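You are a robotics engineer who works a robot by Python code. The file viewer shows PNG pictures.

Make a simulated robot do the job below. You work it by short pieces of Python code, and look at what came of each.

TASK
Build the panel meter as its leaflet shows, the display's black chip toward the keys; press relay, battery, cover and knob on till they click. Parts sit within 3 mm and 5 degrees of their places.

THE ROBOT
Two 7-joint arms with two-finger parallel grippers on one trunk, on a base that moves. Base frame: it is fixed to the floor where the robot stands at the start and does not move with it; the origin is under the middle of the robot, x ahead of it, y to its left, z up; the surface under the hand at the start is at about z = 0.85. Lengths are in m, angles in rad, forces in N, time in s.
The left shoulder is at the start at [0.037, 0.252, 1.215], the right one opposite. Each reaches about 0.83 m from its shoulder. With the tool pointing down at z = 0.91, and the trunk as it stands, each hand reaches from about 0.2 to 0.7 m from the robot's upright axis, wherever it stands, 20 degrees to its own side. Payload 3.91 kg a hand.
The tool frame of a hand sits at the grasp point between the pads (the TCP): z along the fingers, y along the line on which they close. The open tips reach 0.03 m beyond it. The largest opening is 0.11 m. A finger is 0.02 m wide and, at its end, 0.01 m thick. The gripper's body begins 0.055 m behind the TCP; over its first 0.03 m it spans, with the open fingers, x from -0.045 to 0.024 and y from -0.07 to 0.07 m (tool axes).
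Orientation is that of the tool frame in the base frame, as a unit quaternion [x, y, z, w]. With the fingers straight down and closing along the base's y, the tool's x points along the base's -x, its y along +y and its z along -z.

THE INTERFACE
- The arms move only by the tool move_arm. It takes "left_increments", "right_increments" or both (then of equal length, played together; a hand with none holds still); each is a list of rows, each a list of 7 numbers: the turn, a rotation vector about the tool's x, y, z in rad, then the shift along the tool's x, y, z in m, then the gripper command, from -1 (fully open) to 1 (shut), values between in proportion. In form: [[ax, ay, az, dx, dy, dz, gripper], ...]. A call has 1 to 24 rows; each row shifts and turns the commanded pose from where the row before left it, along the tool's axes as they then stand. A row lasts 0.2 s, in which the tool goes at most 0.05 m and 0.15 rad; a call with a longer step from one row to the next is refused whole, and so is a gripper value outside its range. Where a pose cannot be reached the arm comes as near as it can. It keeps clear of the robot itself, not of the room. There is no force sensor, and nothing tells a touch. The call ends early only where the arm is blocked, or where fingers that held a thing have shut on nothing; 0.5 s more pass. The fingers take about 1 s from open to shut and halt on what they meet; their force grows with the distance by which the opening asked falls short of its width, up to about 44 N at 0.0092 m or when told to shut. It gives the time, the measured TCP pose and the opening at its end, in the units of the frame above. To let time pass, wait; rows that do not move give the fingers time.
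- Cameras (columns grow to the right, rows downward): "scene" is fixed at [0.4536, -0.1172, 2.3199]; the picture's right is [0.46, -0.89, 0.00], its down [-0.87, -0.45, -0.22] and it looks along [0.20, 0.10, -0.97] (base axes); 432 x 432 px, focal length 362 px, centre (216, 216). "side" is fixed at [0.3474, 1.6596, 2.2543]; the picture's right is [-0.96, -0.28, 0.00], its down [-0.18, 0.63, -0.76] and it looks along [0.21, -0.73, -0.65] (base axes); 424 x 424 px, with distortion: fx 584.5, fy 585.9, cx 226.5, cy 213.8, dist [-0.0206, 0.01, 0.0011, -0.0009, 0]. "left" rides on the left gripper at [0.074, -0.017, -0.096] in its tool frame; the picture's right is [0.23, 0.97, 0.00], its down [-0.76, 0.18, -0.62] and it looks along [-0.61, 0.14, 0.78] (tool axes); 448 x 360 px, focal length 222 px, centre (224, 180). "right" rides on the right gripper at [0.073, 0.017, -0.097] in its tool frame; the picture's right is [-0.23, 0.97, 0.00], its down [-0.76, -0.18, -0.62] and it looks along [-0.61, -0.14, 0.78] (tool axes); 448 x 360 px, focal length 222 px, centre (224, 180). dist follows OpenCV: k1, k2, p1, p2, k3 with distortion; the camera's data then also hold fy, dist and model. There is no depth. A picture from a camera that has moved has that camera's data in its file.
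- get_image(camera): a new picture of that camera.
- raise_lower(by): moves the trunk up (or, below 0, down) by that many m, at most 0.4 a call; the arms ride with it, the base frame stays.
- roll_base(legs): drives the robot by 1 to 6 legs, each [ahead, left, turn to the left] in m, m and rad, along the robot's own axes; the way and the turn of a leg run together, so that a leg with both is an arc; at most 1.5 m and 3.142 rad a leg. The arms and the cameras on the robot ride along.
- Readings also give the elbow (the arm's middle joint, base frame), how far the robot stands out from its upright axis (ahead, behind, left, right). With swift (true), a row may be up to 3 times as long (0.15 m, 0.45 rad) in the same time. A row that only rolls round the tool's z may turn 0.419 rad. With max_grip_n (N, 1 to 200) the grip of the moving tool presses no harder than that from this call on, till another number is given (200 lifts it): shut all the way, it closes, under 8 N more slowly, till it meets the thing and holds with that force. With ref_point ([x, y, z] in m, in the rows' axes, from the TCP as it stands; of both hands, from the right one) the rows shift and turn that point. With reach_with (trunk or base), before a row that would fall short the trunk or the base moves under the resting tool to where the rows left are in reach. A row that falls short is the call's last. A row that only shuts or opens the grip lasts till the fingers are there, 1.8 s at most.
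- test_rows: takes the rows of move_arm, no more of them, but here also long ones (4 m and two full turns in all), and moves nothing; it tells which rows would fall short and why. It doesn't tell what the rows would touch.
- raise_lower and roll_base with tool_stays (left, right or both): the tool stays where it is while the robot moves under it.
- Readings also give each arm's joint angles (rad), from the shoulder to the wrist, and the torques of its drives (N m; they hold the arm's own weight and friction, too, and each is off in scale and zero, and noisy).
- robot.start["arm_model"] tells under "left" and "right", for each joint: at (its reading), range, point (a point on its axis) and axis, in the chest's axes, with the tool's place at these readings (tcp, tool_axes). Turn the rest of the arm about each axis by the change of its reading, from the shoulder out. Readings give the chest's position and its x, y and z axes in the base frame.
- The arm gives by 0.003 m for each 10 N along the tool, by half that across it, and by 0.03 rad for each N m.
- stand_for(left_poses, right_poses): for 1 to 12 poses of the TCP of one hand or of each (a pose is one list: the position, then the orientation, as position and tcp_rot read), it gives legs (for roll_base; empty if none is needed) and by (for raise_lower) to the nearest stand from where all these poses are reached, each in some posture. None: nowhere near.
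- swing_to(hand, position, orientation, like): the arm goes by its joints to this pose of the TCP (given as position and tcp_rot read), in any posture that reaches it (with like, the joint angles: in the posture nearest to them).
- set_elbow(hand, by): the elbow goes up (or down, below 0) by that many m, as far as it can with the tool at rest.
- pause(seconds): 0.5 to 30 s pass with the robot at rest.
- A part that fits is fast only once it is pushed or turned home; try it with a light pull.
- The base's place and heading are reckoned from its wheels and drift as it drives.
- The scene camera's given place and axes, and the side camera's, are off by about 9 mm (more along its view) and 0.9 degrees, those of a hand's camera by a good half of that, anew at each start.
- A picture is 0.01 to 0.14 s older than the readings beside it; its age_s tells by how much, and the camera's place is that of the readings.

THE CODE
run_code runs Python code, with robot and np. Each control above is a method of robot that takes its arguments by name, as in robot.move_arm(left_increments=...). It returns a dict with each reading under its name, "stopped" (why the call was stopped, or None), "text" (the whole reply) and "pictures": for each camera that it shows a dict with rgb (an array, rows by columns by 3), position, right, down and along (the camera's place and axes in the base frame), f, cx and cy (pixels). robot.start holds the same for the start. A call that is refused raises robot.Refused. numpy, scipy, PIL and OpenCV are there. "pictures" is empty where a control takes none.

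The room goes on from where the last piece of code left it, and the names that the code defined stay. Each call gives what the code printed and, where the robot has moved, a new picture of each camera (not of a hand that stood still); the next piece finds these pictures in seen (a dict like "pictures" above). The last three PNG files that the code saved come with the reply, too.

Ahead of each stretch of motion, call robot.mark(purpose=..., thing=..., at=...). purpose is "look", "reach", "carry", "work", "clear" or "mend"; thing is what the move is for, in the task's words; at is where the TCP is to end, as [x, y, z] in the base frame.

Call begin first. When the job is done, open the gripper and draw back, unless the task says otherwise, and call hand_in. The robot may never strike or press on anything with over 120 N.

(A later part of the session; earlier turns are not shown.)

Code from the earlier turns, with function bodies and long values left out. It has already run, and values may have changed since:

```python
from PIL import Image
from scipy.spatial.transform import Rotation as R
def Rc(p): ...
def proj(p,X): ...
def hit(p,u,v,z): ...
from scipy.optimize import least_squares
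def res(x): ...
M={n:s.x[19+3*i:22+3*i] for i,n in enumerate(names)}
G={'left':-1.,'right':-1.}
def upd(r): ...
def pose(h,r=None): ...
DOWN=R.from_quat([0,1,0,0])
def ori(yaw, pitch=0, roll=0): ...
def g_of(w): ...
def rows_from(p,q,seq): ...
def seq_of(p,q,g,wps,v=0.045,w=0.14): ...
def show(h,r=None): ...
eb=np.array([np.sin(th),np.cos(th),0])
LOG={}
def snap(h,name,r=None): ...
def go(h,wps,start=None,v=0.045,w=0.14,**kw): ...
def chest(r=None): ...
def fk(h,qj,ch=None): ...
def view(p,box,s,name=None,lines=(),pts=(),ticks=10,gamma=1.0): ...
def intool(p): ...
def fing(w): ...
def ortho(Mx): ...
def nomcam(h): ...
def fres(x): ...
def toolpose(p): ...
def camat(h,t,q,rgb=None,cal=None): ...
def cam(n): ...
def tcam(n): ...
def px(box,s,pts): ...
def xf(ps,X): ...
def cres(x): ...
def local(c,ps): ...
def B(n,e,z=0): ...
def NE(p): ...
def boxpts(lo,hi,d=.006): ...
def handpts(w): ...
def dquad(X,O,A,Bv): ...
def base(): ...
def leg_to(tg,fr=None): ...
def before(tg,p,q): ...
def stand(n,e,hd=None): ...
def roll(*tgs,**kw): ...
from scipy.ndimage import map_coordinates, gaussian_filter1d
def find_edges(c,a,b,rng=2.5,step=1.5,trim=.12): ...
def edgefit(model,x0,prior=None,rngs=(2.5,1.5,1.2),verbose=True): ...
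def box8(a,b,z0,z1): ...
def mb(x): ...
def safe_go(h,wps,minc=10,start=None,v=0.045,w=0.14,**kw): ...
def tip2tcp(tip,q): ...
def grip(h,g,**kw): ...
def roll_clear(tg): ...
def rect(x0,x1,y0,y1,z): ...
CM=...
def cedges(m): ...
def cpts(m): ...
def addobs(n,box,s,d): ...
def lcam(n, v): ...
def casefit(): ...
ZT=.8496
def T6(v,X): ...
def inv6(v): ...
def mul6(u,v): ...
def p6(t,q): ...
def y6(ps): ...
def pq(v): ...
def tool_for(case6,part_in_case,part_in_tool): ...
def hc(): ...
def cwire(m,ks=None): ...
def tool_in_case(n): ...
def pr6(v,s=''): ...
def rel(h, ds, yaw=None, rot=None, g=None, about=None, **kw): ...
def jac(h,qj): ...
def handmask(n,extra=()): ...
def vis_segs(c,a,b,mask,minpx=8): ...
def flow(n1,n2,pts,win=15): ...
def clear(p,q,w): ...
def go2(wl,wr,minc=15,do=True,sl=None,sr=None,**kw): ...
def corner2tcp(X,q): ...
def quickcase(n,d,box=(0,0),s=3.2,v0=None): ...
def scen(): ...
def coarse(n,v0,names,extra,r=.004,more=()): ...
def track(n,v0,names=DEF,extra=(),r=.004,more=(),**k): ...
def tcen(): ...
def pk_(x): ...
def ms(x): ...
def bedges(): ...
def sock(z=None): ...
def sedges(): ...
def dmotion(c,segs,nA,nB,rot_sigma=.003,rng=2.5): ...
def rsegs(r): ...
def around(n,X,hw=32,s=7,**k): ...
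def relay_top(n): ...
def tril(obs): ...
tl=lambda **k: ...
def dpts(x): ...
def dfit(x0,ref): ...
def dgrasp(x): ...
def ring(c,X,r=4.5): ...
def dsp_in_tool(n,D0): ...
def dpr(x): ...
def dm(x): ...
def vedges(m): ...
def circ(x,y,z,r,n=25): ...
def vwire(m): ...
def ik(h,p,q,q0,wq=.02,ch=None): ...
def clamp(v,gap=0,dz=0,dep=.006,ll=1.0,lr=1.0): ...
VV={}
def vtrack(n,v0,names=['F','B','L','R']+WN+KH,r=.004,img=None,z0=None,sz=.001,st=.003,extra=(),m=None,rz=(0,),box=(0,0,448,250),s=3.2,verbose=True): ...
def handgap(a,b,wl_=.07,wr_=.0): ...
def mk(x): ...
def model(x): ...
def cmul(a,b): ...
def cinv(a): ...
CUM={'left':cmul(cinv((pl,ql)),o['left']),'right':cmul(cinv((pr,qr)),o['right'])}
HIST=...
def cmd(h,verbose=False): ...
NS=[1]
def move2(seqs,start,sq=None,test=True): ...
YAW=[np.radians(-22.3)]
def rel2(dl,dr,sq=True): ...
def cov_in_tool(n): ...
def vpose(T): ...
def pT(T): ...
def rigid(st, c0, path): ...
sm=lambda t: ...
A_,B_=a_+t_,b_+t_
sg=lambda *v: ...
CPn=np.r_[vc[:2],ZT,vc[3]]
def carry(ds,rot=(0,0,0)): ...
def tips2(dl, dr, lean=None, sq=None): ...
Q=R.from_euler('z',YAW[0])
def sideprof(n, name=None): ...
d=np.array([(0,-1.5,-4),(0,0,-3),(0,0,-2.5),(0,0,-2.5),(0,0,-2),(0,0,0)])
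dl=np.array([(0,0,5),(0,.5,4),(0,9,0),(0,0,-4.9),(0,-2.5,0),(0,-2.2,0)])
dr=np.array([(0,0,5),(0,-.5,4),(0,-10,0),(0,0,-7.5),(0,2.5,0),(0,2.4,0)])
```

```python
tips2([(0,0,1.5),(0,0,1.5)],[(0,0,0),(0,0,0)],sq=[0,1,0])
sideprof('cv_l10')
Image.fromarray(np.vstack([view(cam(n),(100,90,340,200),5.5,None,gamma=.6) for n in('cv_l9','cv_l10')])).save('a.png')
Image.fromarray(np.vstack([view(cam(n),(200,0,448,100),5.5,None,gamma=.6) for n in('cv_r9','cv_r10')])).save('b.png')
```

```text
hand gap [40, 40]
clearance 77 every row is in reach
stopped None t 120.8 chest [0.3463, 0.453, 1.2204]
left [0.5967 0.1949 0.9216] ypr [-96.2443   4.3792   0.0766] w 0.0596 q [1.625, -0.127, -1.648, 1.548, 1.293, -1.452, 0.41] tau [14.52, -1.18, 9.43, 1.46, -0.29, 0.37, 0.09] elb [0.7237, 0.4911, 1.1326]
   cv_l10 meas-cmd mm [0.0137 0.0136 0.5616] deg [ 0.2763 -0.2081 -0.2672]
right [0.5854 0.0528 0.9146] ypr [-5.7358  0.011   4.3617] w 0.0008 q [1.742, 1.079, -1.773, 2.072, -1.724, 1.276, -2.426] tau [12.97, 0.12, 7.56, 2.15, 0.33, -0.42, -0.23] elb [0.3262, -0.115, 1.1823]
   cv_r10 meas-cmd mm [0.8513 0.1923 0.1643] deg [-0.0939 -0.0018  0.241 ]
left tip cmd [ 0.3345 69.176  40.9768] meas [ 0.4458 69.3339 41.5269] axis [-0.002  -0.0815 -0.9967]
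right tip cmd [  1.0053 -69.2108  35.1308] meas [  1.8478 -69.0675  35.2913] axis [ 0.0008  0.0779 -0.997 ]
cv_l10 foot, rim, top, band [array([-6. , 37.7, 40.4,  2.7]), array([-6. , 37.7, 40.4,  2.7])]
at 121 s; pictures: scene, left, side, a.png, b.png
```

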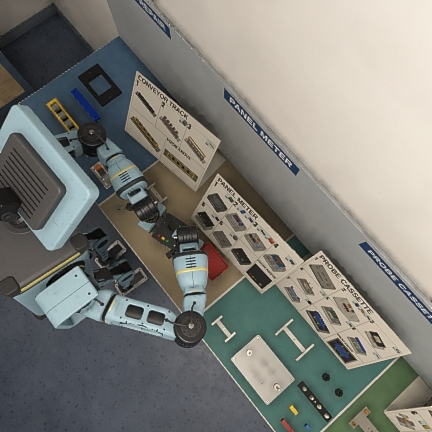

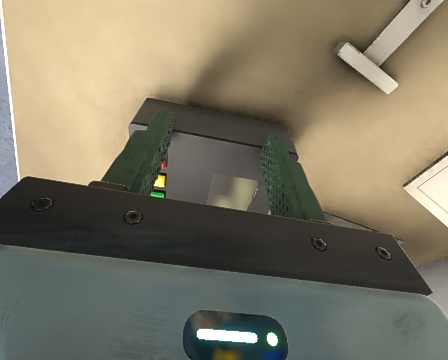

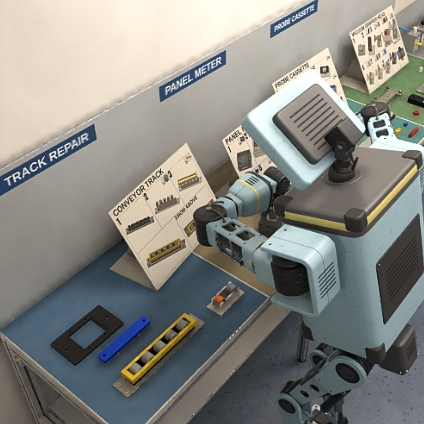

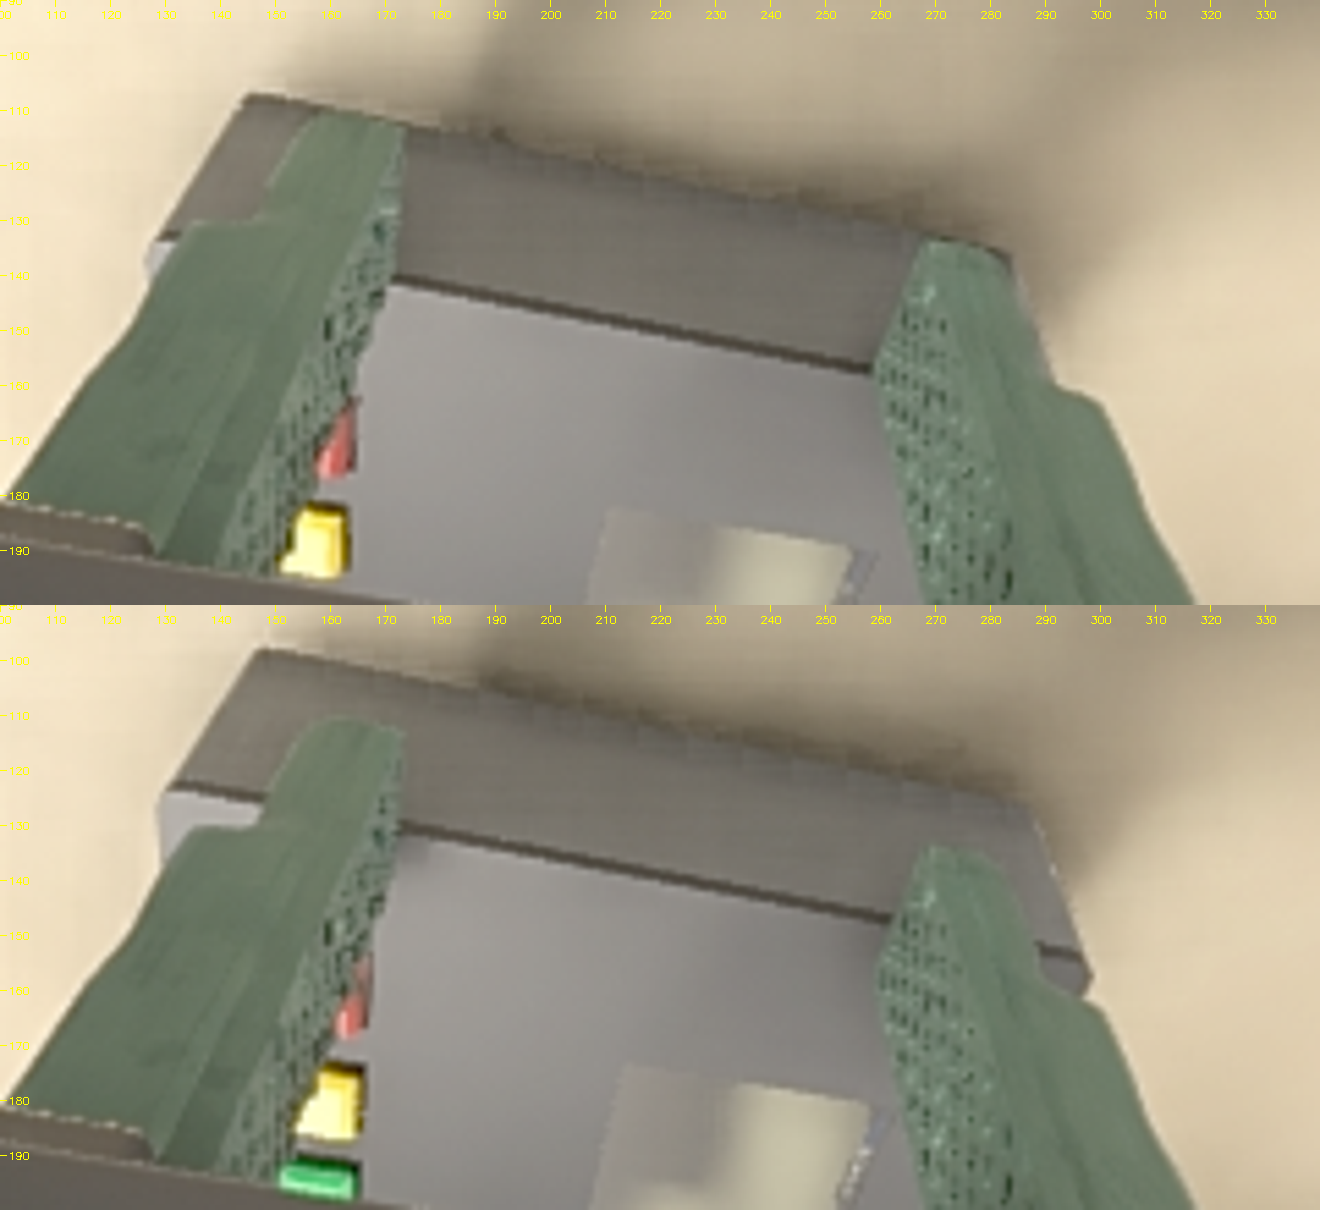

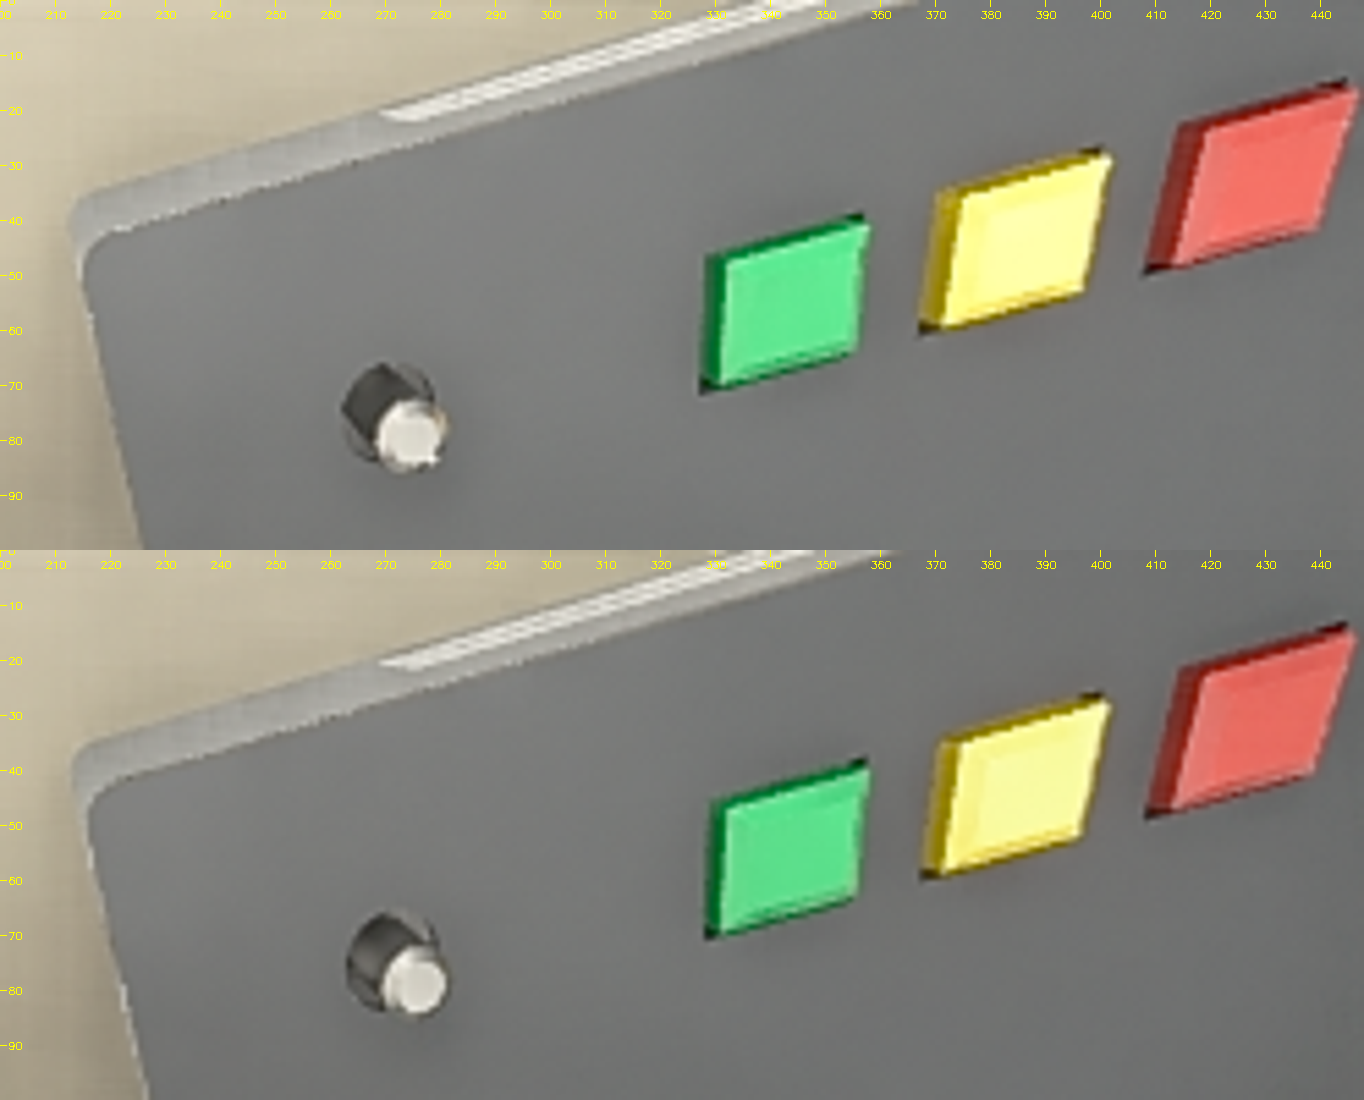

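```python
def bandprof(n,y=B_,xr=(-.018,.018)):
    c=local(cam(n),CPn);zs=np.arange(.022,.066,.0001);xs=np.linspace(*xr,60)
    X=np.array([[x,y,z] for z in zs for x in xs]);uv=proj(c,X)-.5
    im=map_coordinates(c['rgb'].astype(float).mean(2),[uv[:,1],uv[:,0]],order=3).reshape(len(zs),-1)
    g=gaussian_filter1d(im,4,axis=0,order=1);top_=np.argmax(g,0);pf=np.polyval(np.polyfit(xs,top_,1),xs)
    return np.mean([np.interp(np.arange(-90,31)+pf[i],np.arange(len(zs)),im[:,i]) for i in range(len(xs))],0)
print('mm   ',np.arange(-90,31,5)/10)
for n,y in(('cv_l6',B_),('cv_l7',B_),('cv_l8',B_),('cv_l9',B_),('cv_l10',B_+.0035)): print(n,bandprof(n,y)[::5].round().astype(int))
for n in('cv_r9','cv_r10'):
    vr=vtrack(n,np.r_[CPn[:2],ZT+.040,CPn[3]],names=['F','B','L','R','wF','wR'],r=.005,st=.004);print('tool in cover',pT(cinv(cov_in_tool(n))))
# height of the key tops over the cover, from their parallax
for n in('cv_r6','cv_r7','cv_r8','cv_r9','cv_r10'):
    c=lcam(n,VV[n]);im=c['rgb'].astype(int);o_=[]
    for y,m in((-.002,(im[...,1]>130)&(im[...,0]<90)),(.018,(im[...,0]>200)&(im[...,1]>180)&(im[...,2]<im[...,1]-40)),(.038,(im[...,0]>150)&(im[...,1]<90))):
        m[100:]=0;m[:,:290]=0;vv,uu=np.nonzero(m);P_=hit(c,uu.mean()+.5,vv.mean()+.5,0);d_=c['position']-P_;o_.append(round((y-P_[1])/d_[1]*d_[2]*1000,1))
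    print(n,'key tops above cover',o_)
```

```text
mm    [-9.  -8.5 -8.  -7.5 -7.  -6.5 -6.  -5.5 -5.  -4.5 -4.  -3.5 -3.  -2.5 -2.  -1.5 -1.  -0.5  0.   0.5  1.   1.5  2.   2.5  3. ]
cv_l6 [ 68  69  65  54  38  23  15  12  12  13  15  19  25  31  32  31  34  46  68  89 100 101  97  95  94]
cv_l7 [ 70  70  70  70  70  70  72  74  76  72  61  45  34  29  29  31  37  50  71  92 104 106 102  99  98]
cv_l8 [ 69  69  70  70  70  70  70  70  71  73  75  71  61  46  34  29  32  45  68  90 102 102  98  96  96]
cv_l9 [ 66  66  66  67  67  66  66  66  67  69  70  67  57  44  33  28  31  46  70  95 107 108 103 101 101]
cv_l10 [ 68  68  68  68  68  68  68  68  69  71  73  70  61  47  34  28  31  44  67  90 102 103  99  97  96]
edge res [(21, -0.15, 0.43), (25, -0.18, 0.12), (25, 0.08, 0.25), (25, -0.09, 0.35), (25, 0.46, 0.13), (21, -0.02, 0.2)]
cv_r9 cover [0.5911 0.1247 0.8912] [-6.3   0.52 -0.77]
tool in cover (array([  2.1, -74.3,  22.8]), array([  0.61,   4.61, 179.35]))
edge res [(25, 0.02, 0.15), (25, -0.12, 0.16), (18, -0.07, 0.11), (25, -0.02, 0.32), (24, 0.04, 0.1), (21, 0.1, 0.15)]
cv_r10 cover [0.5928 0.1273 0.8896] [-5.44 -0.25 -0.27]
tool in cover (array([ -0. , -75.2,  25.6]), array([ -0.22,   4.15, 179.69]))
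cv_r6 key tops above cover [np.float64(-1.6), np.float64(-1.6), np.float64(-2.3)]
cv_r7 key tops above cover [np.float64(1.9), np.float64(0.7), np.float64(0.7)]
cv_r8 key tops above cover [np.float64(3.0), np.float64(2.5), np.float64(2.5)]
cv_r9 key tops above cover [np.float64(0.4), np.float64(0.4), np.float64(0.6)]
cv_r10 key tops above cover [np.float64(1.9), np.float64(1.7), np.float64(1.8)]
at 121 s; pictures: none, as the robot has not moved
```

```python
CPn=np.r_[VV['cv_r10'][:2],ZT,VV['cv_r10'][3]]
KN=np.r_[M['knob'][:2]+[-.010,.002],ZT]
sl,sr=cmd('left'),cmd('right');Q=R.from_euler('z',CPn[3])
qL=ori(-96);qR=ori(-5.6)
wl=[(sl[0]+Q.apply([0,.012,.02]),qL,None,1),(sl[0]+Q.apply([.005,.05,.04]),qL,None,1),(B(.46,.77,.99),qL,None,8)]
wr=[(sr[0]+Q.apply([0,-.005,.004]),sr[1],1.,1),(sr[0]+Q.apply([0,-.004,.04]),qR,1.,1),(KN+[0,0,.10]-eb*.03,qR,g_of(.042),8),(KN+[0,0,.07],qR,None,2)]
a=seq_of(*sl,0,wl);b=seq_of(*sr,0,wr);a+=[a[-1]]*(len(b)-len(a));gp=[handgap(x_,y_,.06,.04) for x_,y_ in zip(a,b)];print(gp);assert min(gp)>25
robot.mark(purpose='reach',thing='knob',at=[float(v) for v in KN+[0,0,.035]])
go2(wl,wr,sl=sl,sr=sr)
snap('right','kn0');CUM['right']=cmul(CUM['right'],cmul(cinv(sr),(wr[-1][0],qR)));HIST['right'].append((CUM['right'],toolpose(LOG['kn0']),None))
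c=cam('kn0');u,v=proj(c,[KN+[0,0,.007]])[0].astype(int);print(u,v)
view(c,(u-45,v-40,u+45,v+40),12,'a.png',[circ(*KN,.01),circ(*(KN+[0,0,.014]),.01)],gamma=.7)
```

```text
[52, 82, 81, 80, 80, 79, 82, 87, 95, 101, 86, 71]
left 10 rows, clearance 109
right 12 rows, clearance 78
every row is in reach
stopped None t 123.7
left [0.72   0.5349 0.9914] ypr [-96.1621  -0.1706   0.1531] w 0.0596 q [1.761, 0.986, -1.569, 2.363, 1.457, -1.555, 0.094] tau [11.77, 0.94, 7.83, 0.01, -0.23, 0.23, 0.15] elb [0.7551, 0.8435, 1.1904]
 err [-1.2999  1.7711  1.4   ]
right [0.5854 0.3835 0.9201] ypr [-5.6163 -0.2345  0.1032] w 0.0418 q [1.696, 0.124, -1.77, 2.084, -1.831, 1.466, -1.445] tau [13.76, -1.06, 7.2, 2.15, -0.26, -0.16, -0.22] elb [0.5653, 0.075, 1.1492]
 err [-1.1659 -0.9048  0.5   ]
223 128
at 124 s; pictures: scene, right, left, side, a.png
```

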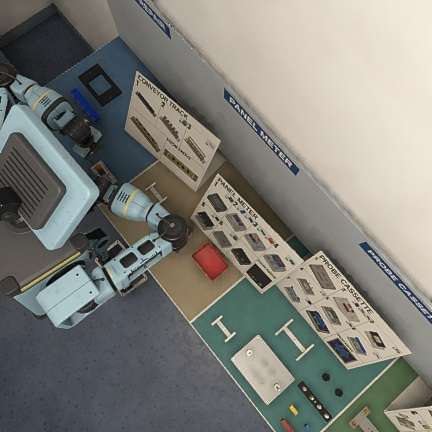

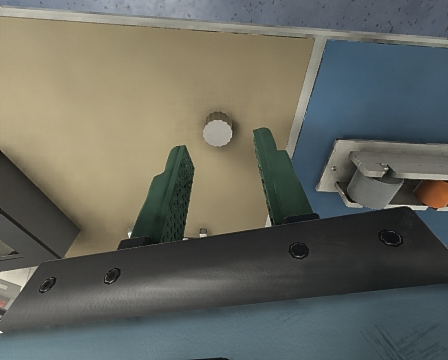

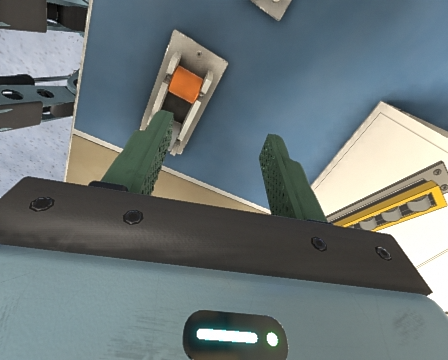

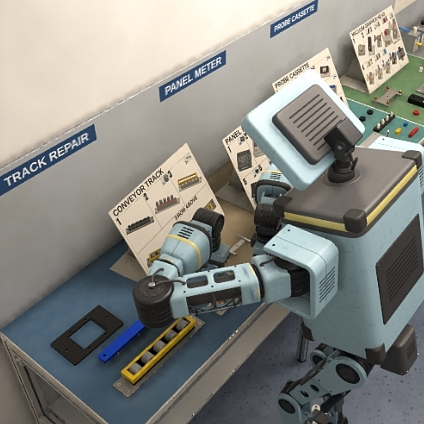

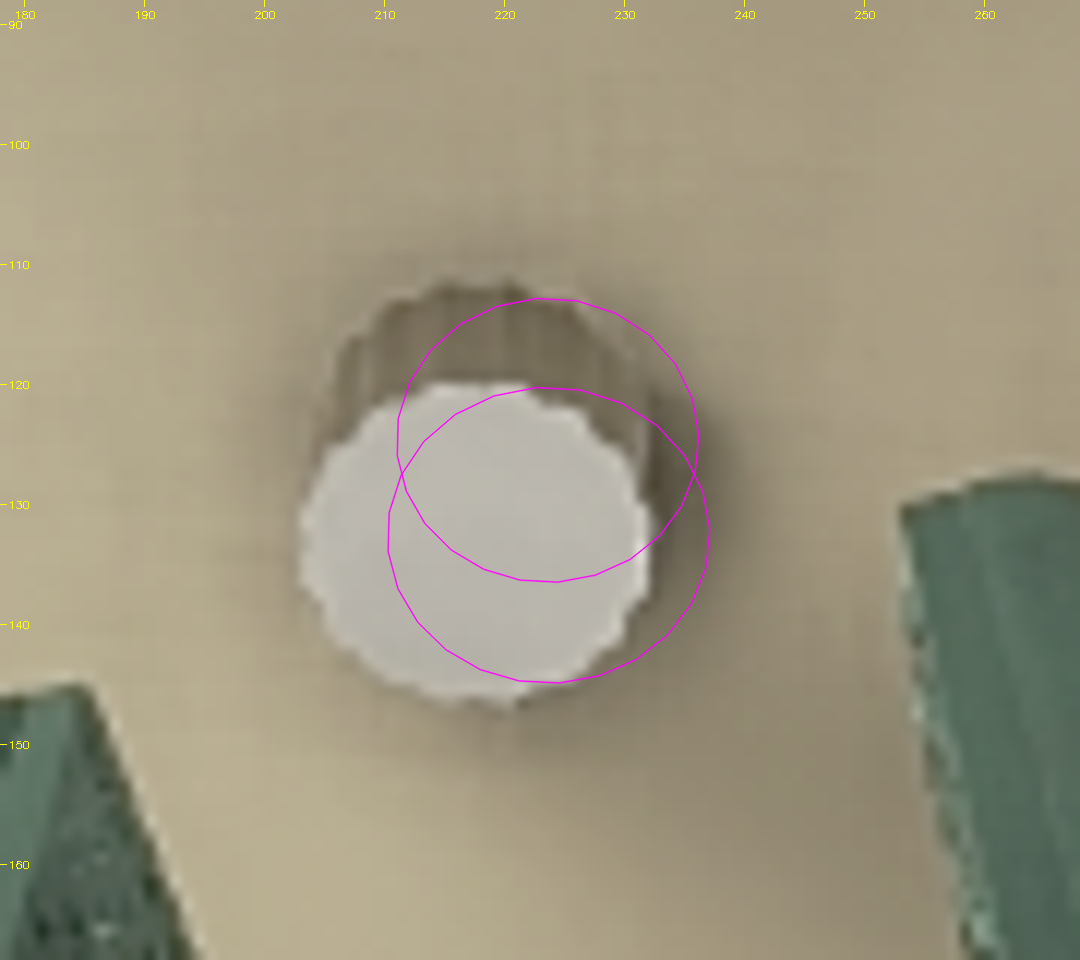

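```python
def ringpts(c,cen,r,angs,rng=2.5,sign=0):
    im=c['rgb'].astype(float);out=[];u0=proj(c,[cen])[0];ts=np.arange(-rng-1,rng+1.01,.1)
    for a in angs:
        o=proj(c,[cen+r*np.array([np.cos(a),np.sin(a),0])])[0];d=(o-u0)/np.linalg.norm(o-u0);P_=o+np.outer(ts,d)-.5
        pr=np.stack([map_coordinates(im[...,j],[P_[:,1],P_[:,0]],order=1) for j in range(3)],1)
        g=gaussian_filter1d(pr,5,axis=0,order=1)[10:-10];g=np.linalg.norm(g,axis=1) if not sign else sign*g.mean(1);i=int(np.argmax(g))
        if 0<i<len(g)-1 and g[i]>.4: out.append(o+ts[10+i]*d)
    return np.array(out)
def knobfit(c,x0,z0,free_h=True,ta=np.linspace(0,2*np.pi,72,endpoint=False),ba=np.radians(np.linspace(110,250,30))):
    x=np.array(x0,float)
    for rng in(2.5,1.5):
        T=ringpts(c,np.r_[x[:2],z0+x[3]],x[2],ta,rng);Bt=ringpts(c,np.r_[x[:2],z0],x[2],ba,rng)
        f=lambda x:np.r_[[np.linalg.norm(hit(c,*u,z0+x[3])[:2]-x[:2])-x[2] for u in T],[np.linalg.norm(hit(c,*u,z0)[:2]-x[:2])-x[2] for u in Bt]]/.0002
        s=least_squares(f,x,loss='soft_l1',x_scale=1e-3);x=s.x
    print(len(T),len(Bt),s.fun.std());return x
c=cam('kn0');p0=hit(c,217.7,133.2,ZT+.015)
kx=knobfit(c,[p0[0],p0[1],.011,.015],ZT);print(kx,toolpose(LOG['kn0'])[0],cmd('right')[0],(cmd('right')[1]*DOWN.inv()).as_euler('ZXY',degrees=True),(toolpose(LOG['kn0'])[1]*DOWN.inv()).as_euler('ZXY',degrees=True))
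view(c,(178,95,258,165),12,'a.png',[circ(*kx[:2],ZT,kx[2]),circ(*kx[:2],ZT+kx[3],kx[2])],gamma=.7)
view(cam('cv_r0'),(0,140,170,275),8,'b.png',gamma=.8)
view(c,(0,140,100,280),7,'c.png',gamma=.5)
```

```text
72 30 1.1462773329418003
[0.5848 0.3803 0.0106 0.0157] [0.5856 0.3835 0.9204] [0.5864 0.3842 0.9198] [-5.5825  0.0273  0.0284] [-5.6236  0.1027  0.2263]
at 124 s; pictures: a.png, b.png, c.png
```

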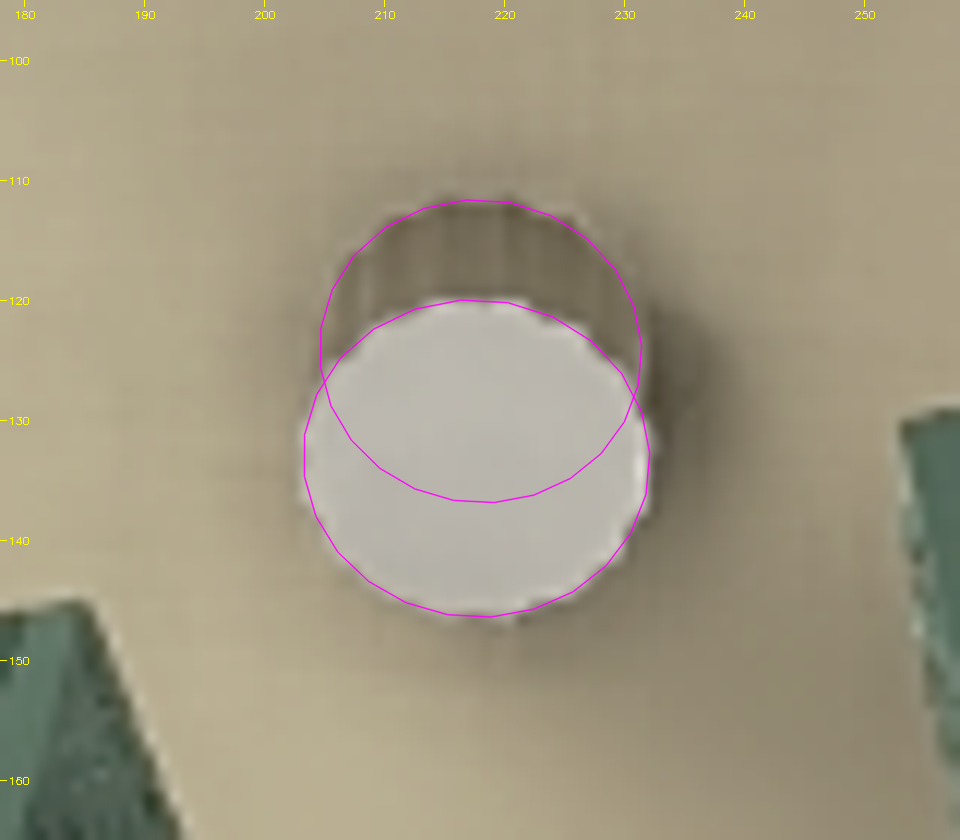

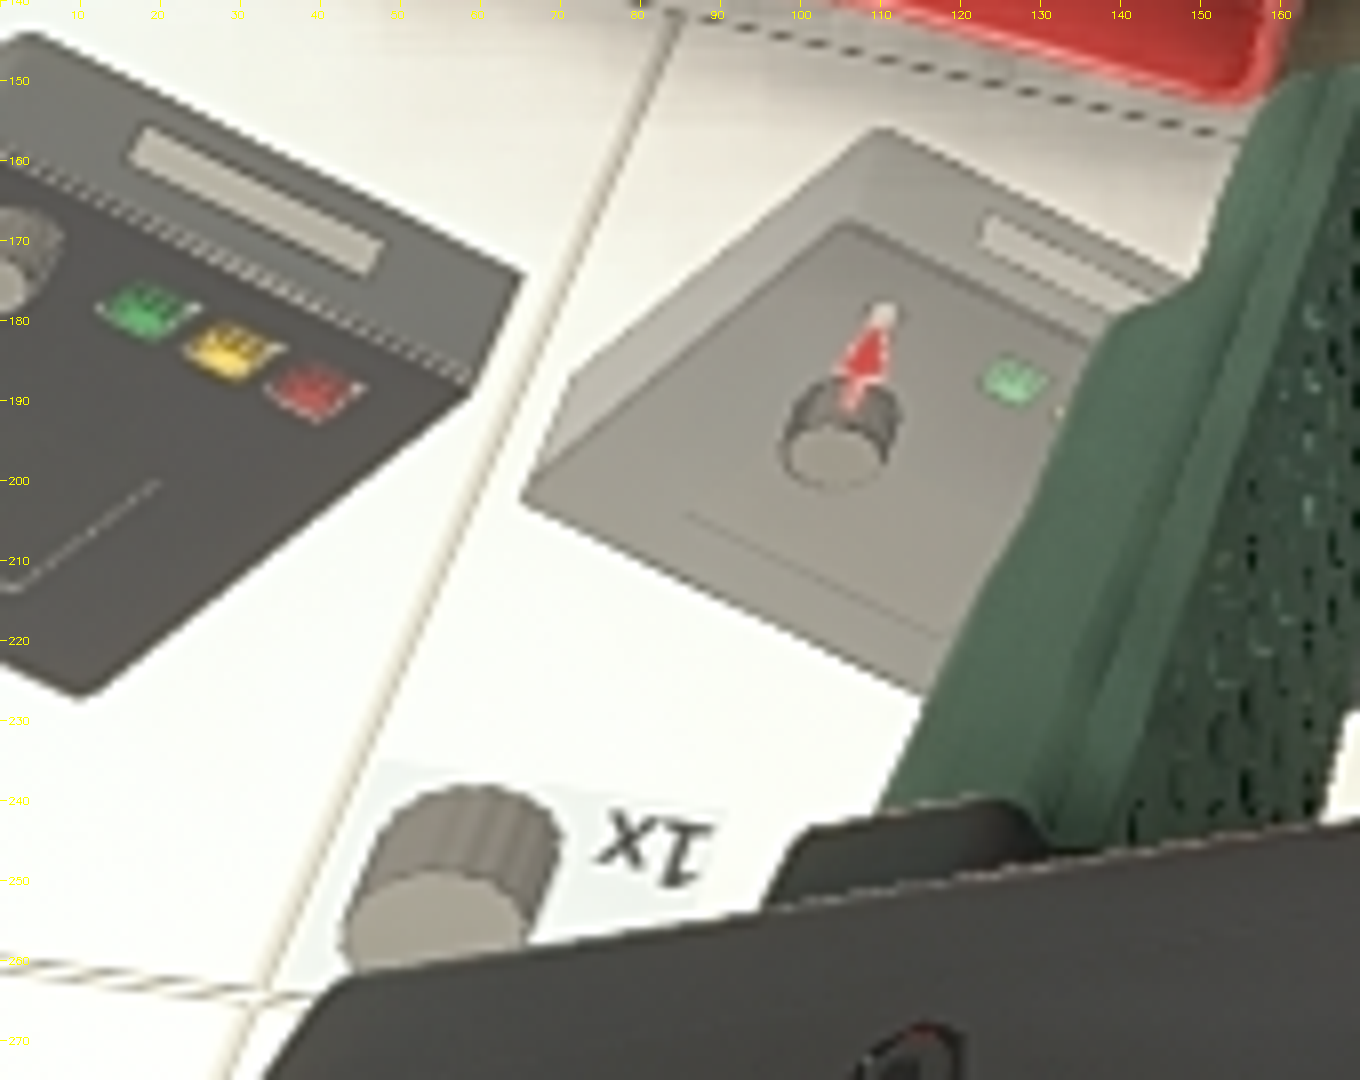

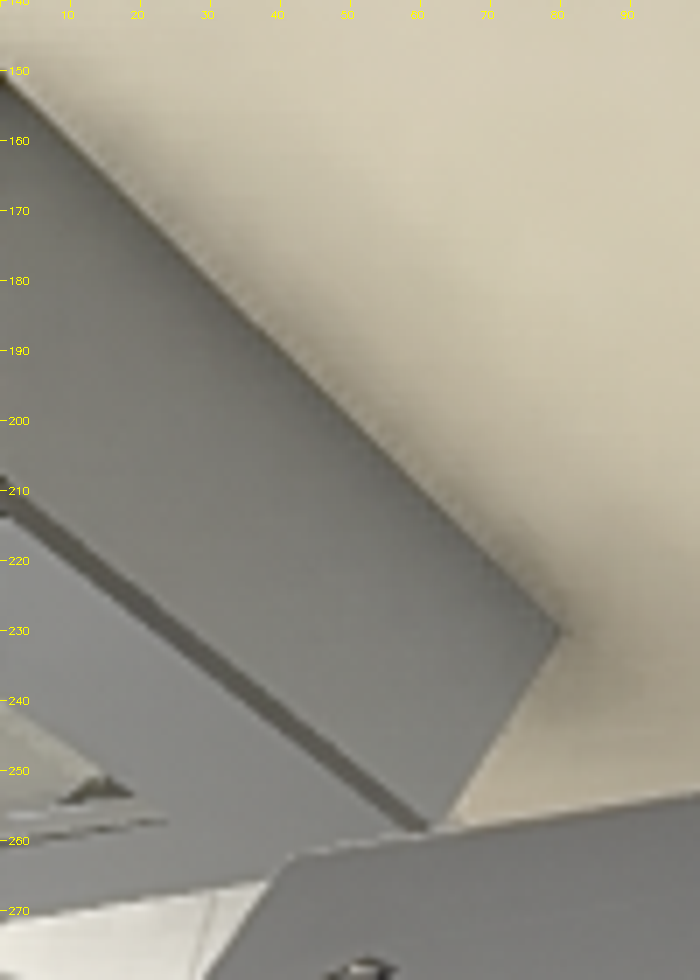

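```python
KI=[0]
def mv(seq,sq=None,st=None,**kw):
    h='right';st=st or cmd(h);rows=rows_from(*st,seq)
    cl=min(min(clear(a,b,.045).values()) for a,b,g in seq);gp=min(handgap(pose('left'),(a,b),.06,.045) for a,b,g in seq);t=robot.test_rows(right_increments=rows)['text'];print('clearance',cl,'hand gap',gp,t)
    assert cl>15 and gp>20 and 'every row' in t
    r=upd(robot.move_arm(right_increments=rows,**kw));G[h]=seq[-1][2];KI[0]+=1;n='kn%d'%KI[0];snap(h,n)
    CUM[h]=cmul(CUM[h],cmul(cinv(st),(np.array(seq[-1][0]),seq[-1][1])));HIST[h].append((CUM[h],toolpose(LOG[n]),sq));show(h)
    print(n,'stopped',r['stopped'],'t',r['t'],'meas-cmd',(toolpose(LOG[n])[0]-cmd(h)[0])*1000)
def mrel(ds,gs=None,**kw):
    p,q=cmd('right');Q=R.from_euler('z',CPn[3]);gs=gs or [G['right']]*len(ds)
    mv([(p+Q.apply(c/1000),q,g) for c,g in zip(np.cumsum(np.array(ds,float),0),gs)],**kw)
p,q=cmd('right');d=kx[:2]-toolpose(LOG['kn0'])[0][:2];pg=np.r_[p[:2]+d,ZT+.034];g0=G['right']
robot.mark(purpose='reach',thing='knob',at=[float(v) for v in pg])
mv([(pg+[0,0,.018],q,g0),(pg+[0,0,.005],q,g_of(.034)),(pg,q,g_of(.034)),(pg,q,1.)],max_grip_n=35)
c=cam('kn1');k1=knobfit(c,np.r_[toolpose(LOG['kn1'])[0][:2],kx[2:]],ZT,ta=np.radians(np.r_[np.linspace(120,240,30),np.linspace(-50,50,25)]),ba=np.radians(np.linspace(125,235,30)));print(k1,toolpose(LOG['kn1'])[0])
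view(c,(170,105,270,185),12,'a.png',[circ(*k1[:2],ZT,k1[2]),circ(*k1[:2],ZT+k1[3],k1[2])],gamma=.7)
```

```text
clearance 239 hand gap 75 every row is in reach
right [0.5846 0.3809 0.8842] ypr [-5.6162 -0.12    0.1088] w 0.0198 q [1.641, 0.127, -1.836, 2.046, -1.913, 1.421, -1.461] tau [14.31, -1.83, 7.6, 2.73, -0.36, -0.21, -0.25] elb [0.5606, 0.0786, 1.1304]
kn1 stopped None t 125.4 meas-cmd [-0.8819 -0.6163  1.0345]
55 30 1.036436989278906
[0.5847 0.3802 0.0106 0.016 ] [0.5846 0.3803 0.8848]
at 125 s; pictures: scene, right, side, a.png
```

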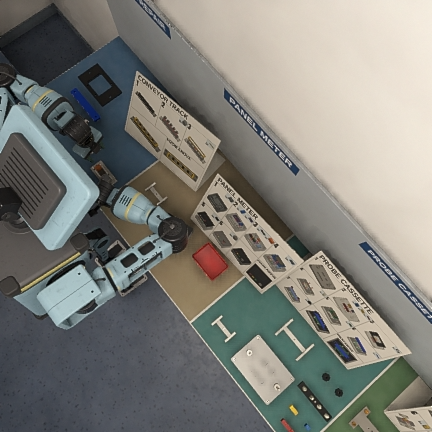

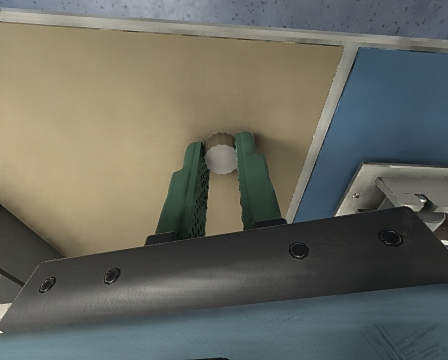

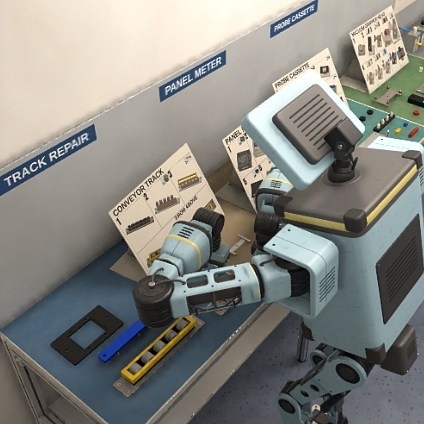

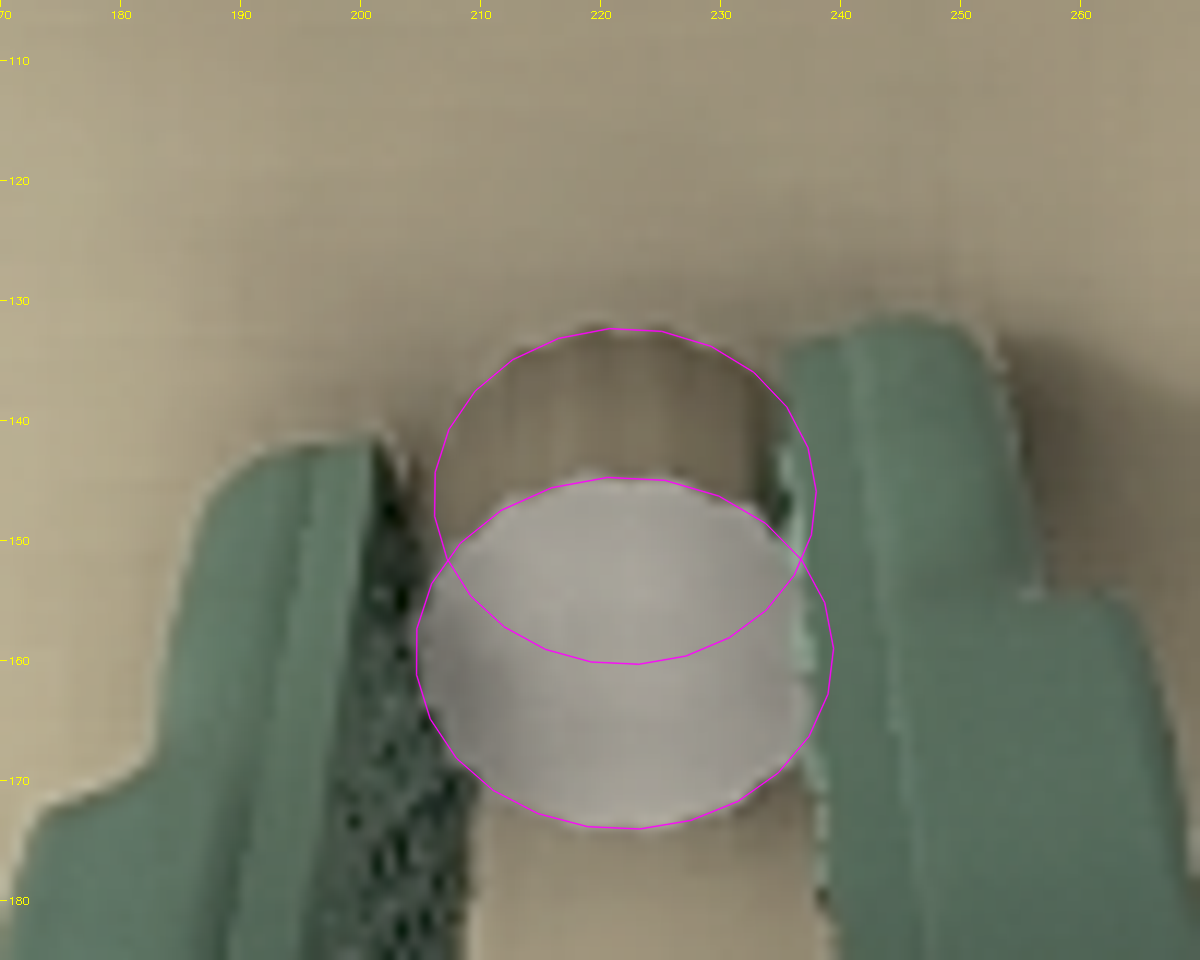

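```python
SH=np.array([-.0386,-.0377,CM['kz']])
p,q=cmd('right');ph=xf(CPn,SH+[0,0,.0345+.028])
robot.mark(purpose='carry',thing='knob',at=[float(v) for v in xf(CPn,[SH[0],SH[1],.076])])
dirn=(ph-p)*[1,1,0];dirn/=np.linalg.norm(dirn)
mv(seq_of(p,q,1.,[(p+[0,0,.02],q,1.,1),(p+dirn*.025+[0,0,.05],q,1.,1),(p+dirn*.06+[0,0,.072],q,1.,1),(ph-dirn*.015+[0,0,.005],q,1.,.045),(ph,q,1.,1)]))
n='kn2';KB=[boxpts([-.011,-.011,.018],[.011,.011,.036],1)]
vr=vtrack(n,np.r_[CPn[:2],ZT+.040,CPn[3]],names=['F','B','L','R','wF','wR'],r=.003,st=.004,extra=KB,img='a.png');print('tool in cover',pT(cinv(cov_in_tool(n))))
view(lcam(n,vr),(170,100,270,180),12,'b.png',[circ(SH[0],SH[1],.0094,.003),circ(SH[0],SH[1],0,.0043)],gamma=.7)
```

```text
clearance 135 hand gap 75 every row is in reach
right [0.5498 0.0931 0.962 ] ypr [-5.6164 -0.1257  0.2232] w 0.0199 q [1.84, 1.082, -1.761, 2.307, -1.728, 1.419, -2.197] tau [11.58, -0.43, 6.6, 2.56, -0.28, 0.07, -0.14] elb [0.3311, -0.1139, 1.2041]
kn2 stopped None t 127.6 meas-cmd [-0.2734  0.1294  0.548 ]
edge res [(25, -0.18, 0.11), (16, -0.06, 0.11), (25, 0.1, 0.2), (9, 0.01, 0.07), (5, -0.14, 0.1), (12, 0.35, 0.08)]
kn2 cover [0.5902 0.1278 0.8896] [-5.41 -0.02  0.  ]
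tool in cover (array([-36.3, -37.8,  72.5]), array([  -0.23,    0.22, -179.87]))
at 128 s; pictures: scene, right, side, a.png, b.png
```

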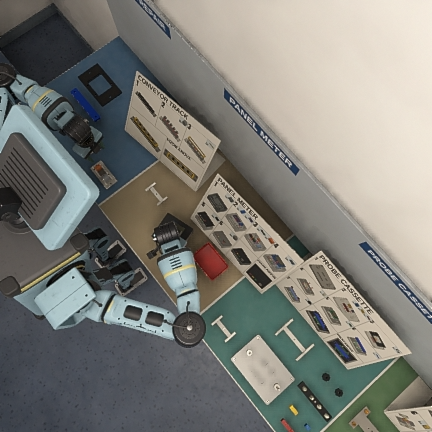

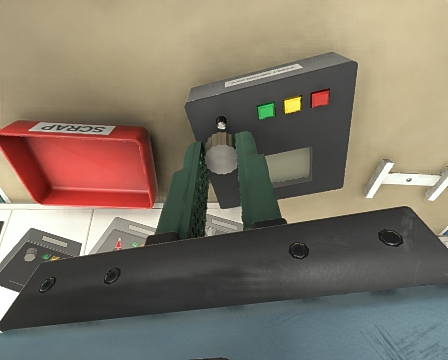

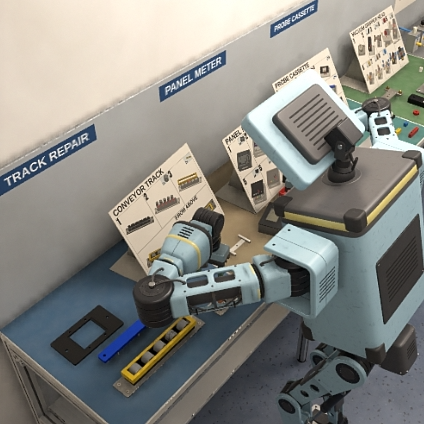

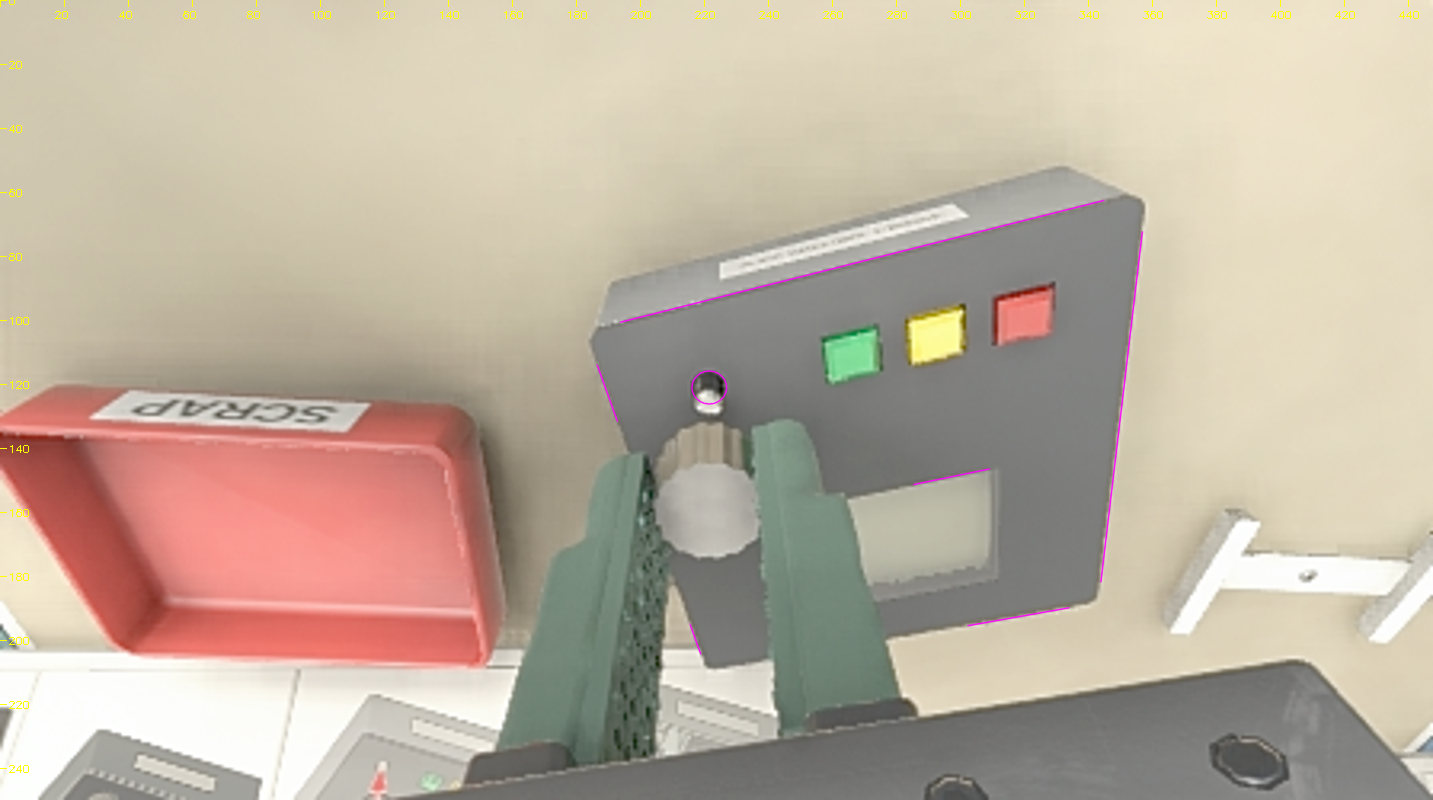

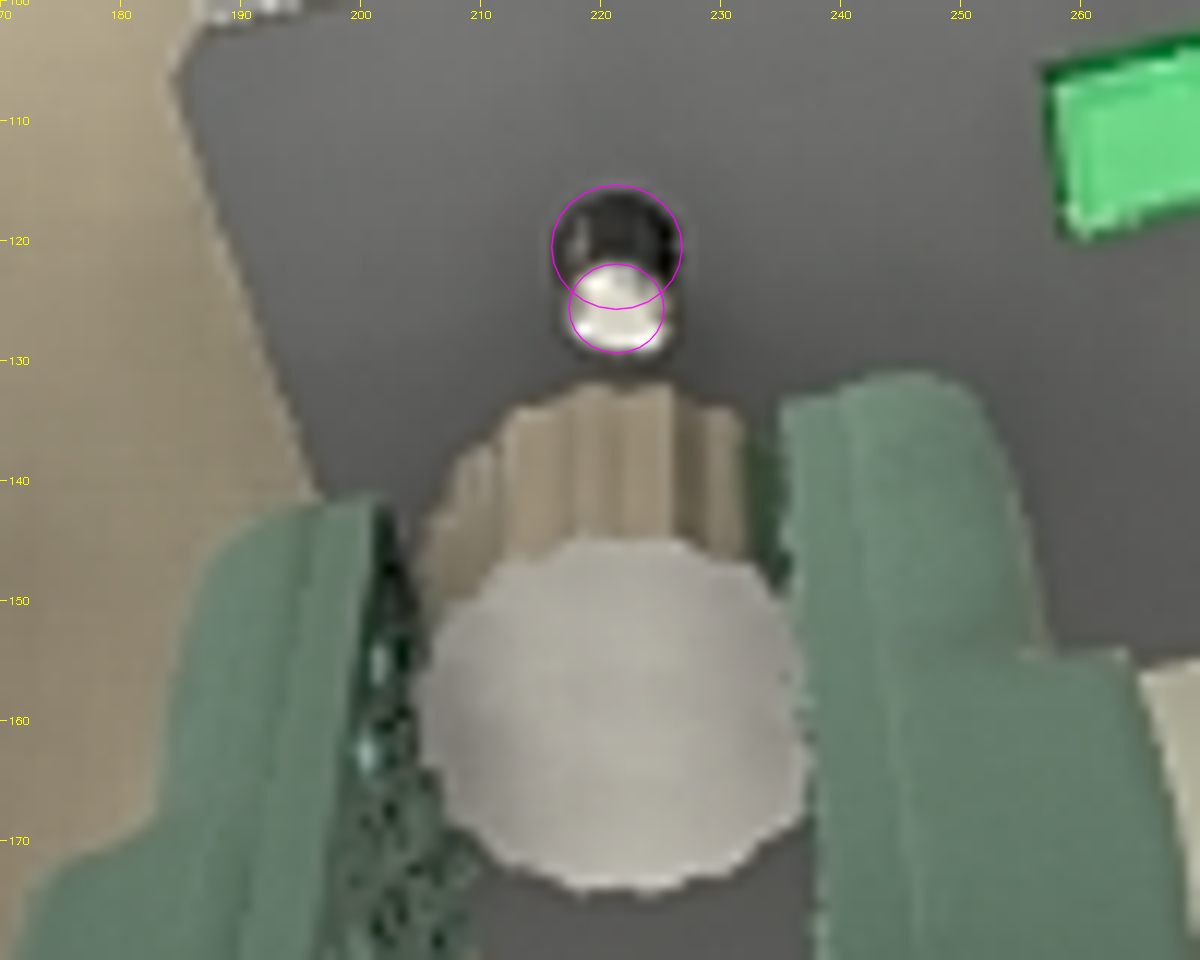

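```python
CPn=np.r_[vr[:2],ZT,vr[3]]
def knob_in_cover(n,zb=.0346):
    t=tcam(n);td=dict(t);F=np.diag([-1,1,-1.])
    for k in('position','right','down','along'): td[k]=F@t[k]
    k=knobfit(td,[0,0,.0106,.016],-zb,ta=np.radians(np.r_[np.linspace(120,240,30),np.linspace(-50,50,25)]),ba=np.radians(np.linspace(125,235,30)))
    T=cinv(cov_in_tool(n));P_=T[0]+T[1].apply(F@np.r_[k[:2],-zb]);print(n,'knob in hand',(k*1000).round(2),'bottom from shaft axis / cover',((P_-[SH[0],SH[1],0])*1000).round(2));return P_
_ve=vedges
def vedges(m):
    E=_ve(m);E['gF']=(np.array([-.0582,-.056,-.0401]),np.array([-.0582,.056,-.0401]));return E
vr=vtrack('kn2',vr,names=['F','B','L','R','wF','wR','gF'],r=0,z0=ZT+.040,st=.004,extra=KB);P_=knob_in_cover('kn2')*1000
dz=P_[2]-11.5
mrel([(-P_[0]*.7,-P_[1]*.7,-dz*.5),(-P_[0]*.3,-P_[1]*.3,-dz*.35),(0,0,-dz*.15)])
vr=vtrack('kn3',vr,names=['F','B','L','R','wF','wR','gF'],r=.002,z0=ZT+.040,st=.004,extra=KB,img='a.png');P_=knob_in_cover('kn3')*1000;print(pT(cinv(cov_in_tool('kn3'))))
```

```text
edge res [(25, -0.22, 0.11), (16, -0.1, 0.1), (25, 0.07, 0.21), (11, 0.03, 0.08), (4, -0.12, 0.07), (12, 0.32, 0.1), (25, 0.08, 0.04)]
kn2 cover [0.5902 0.1279 0.8895] [-5.41  0.01  0.04]
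55 29 1.0663607601133807
kn2 knob in hand [-0.15 -0.01 10.59 15.99] bottom from shaft axis / cover [ 2.07 -0.01 37.93]
clearance 99 hand gap 306 every row is in reach
right [0.5903 0.1284 0.9366] ypr [-5.6164 -0.1257  0.2232] w 0.0199 q [1.803, 0.89, -1.787, 2.194, -1.766, 1.375, -2.108] tau [13.09, 0.46, 7.17, 2.23, -0.22, 0.04, -0.23] elb [0.3873, -0.0967, 1.1903]
kn3 stopped None t 128.7 meas-cmd [-0.2914  0.4337  1.0405]
edge res [(25, -0.04, 0.15), (8, -0.03, 0.29), (25, -0.01, 0.19), (25, 0.02, 0.1), (25, 0.06, 0.42)]
kn3 cover [0.5912 0.1281 0.8898] [-5.46  0.02  0.02]
54 26 1.4292680730874134
kn3 knob in hand [ 0.03 -0.01 10.64 15.59] bottom from shaft axis / cover [37.75 37.74 11.8 ]
(array([-0.8, -0.1, 46.4]), array([  -0.21,    0.24, -179.87]))
at 129 s; pictures: scene, right, side, a.png
```

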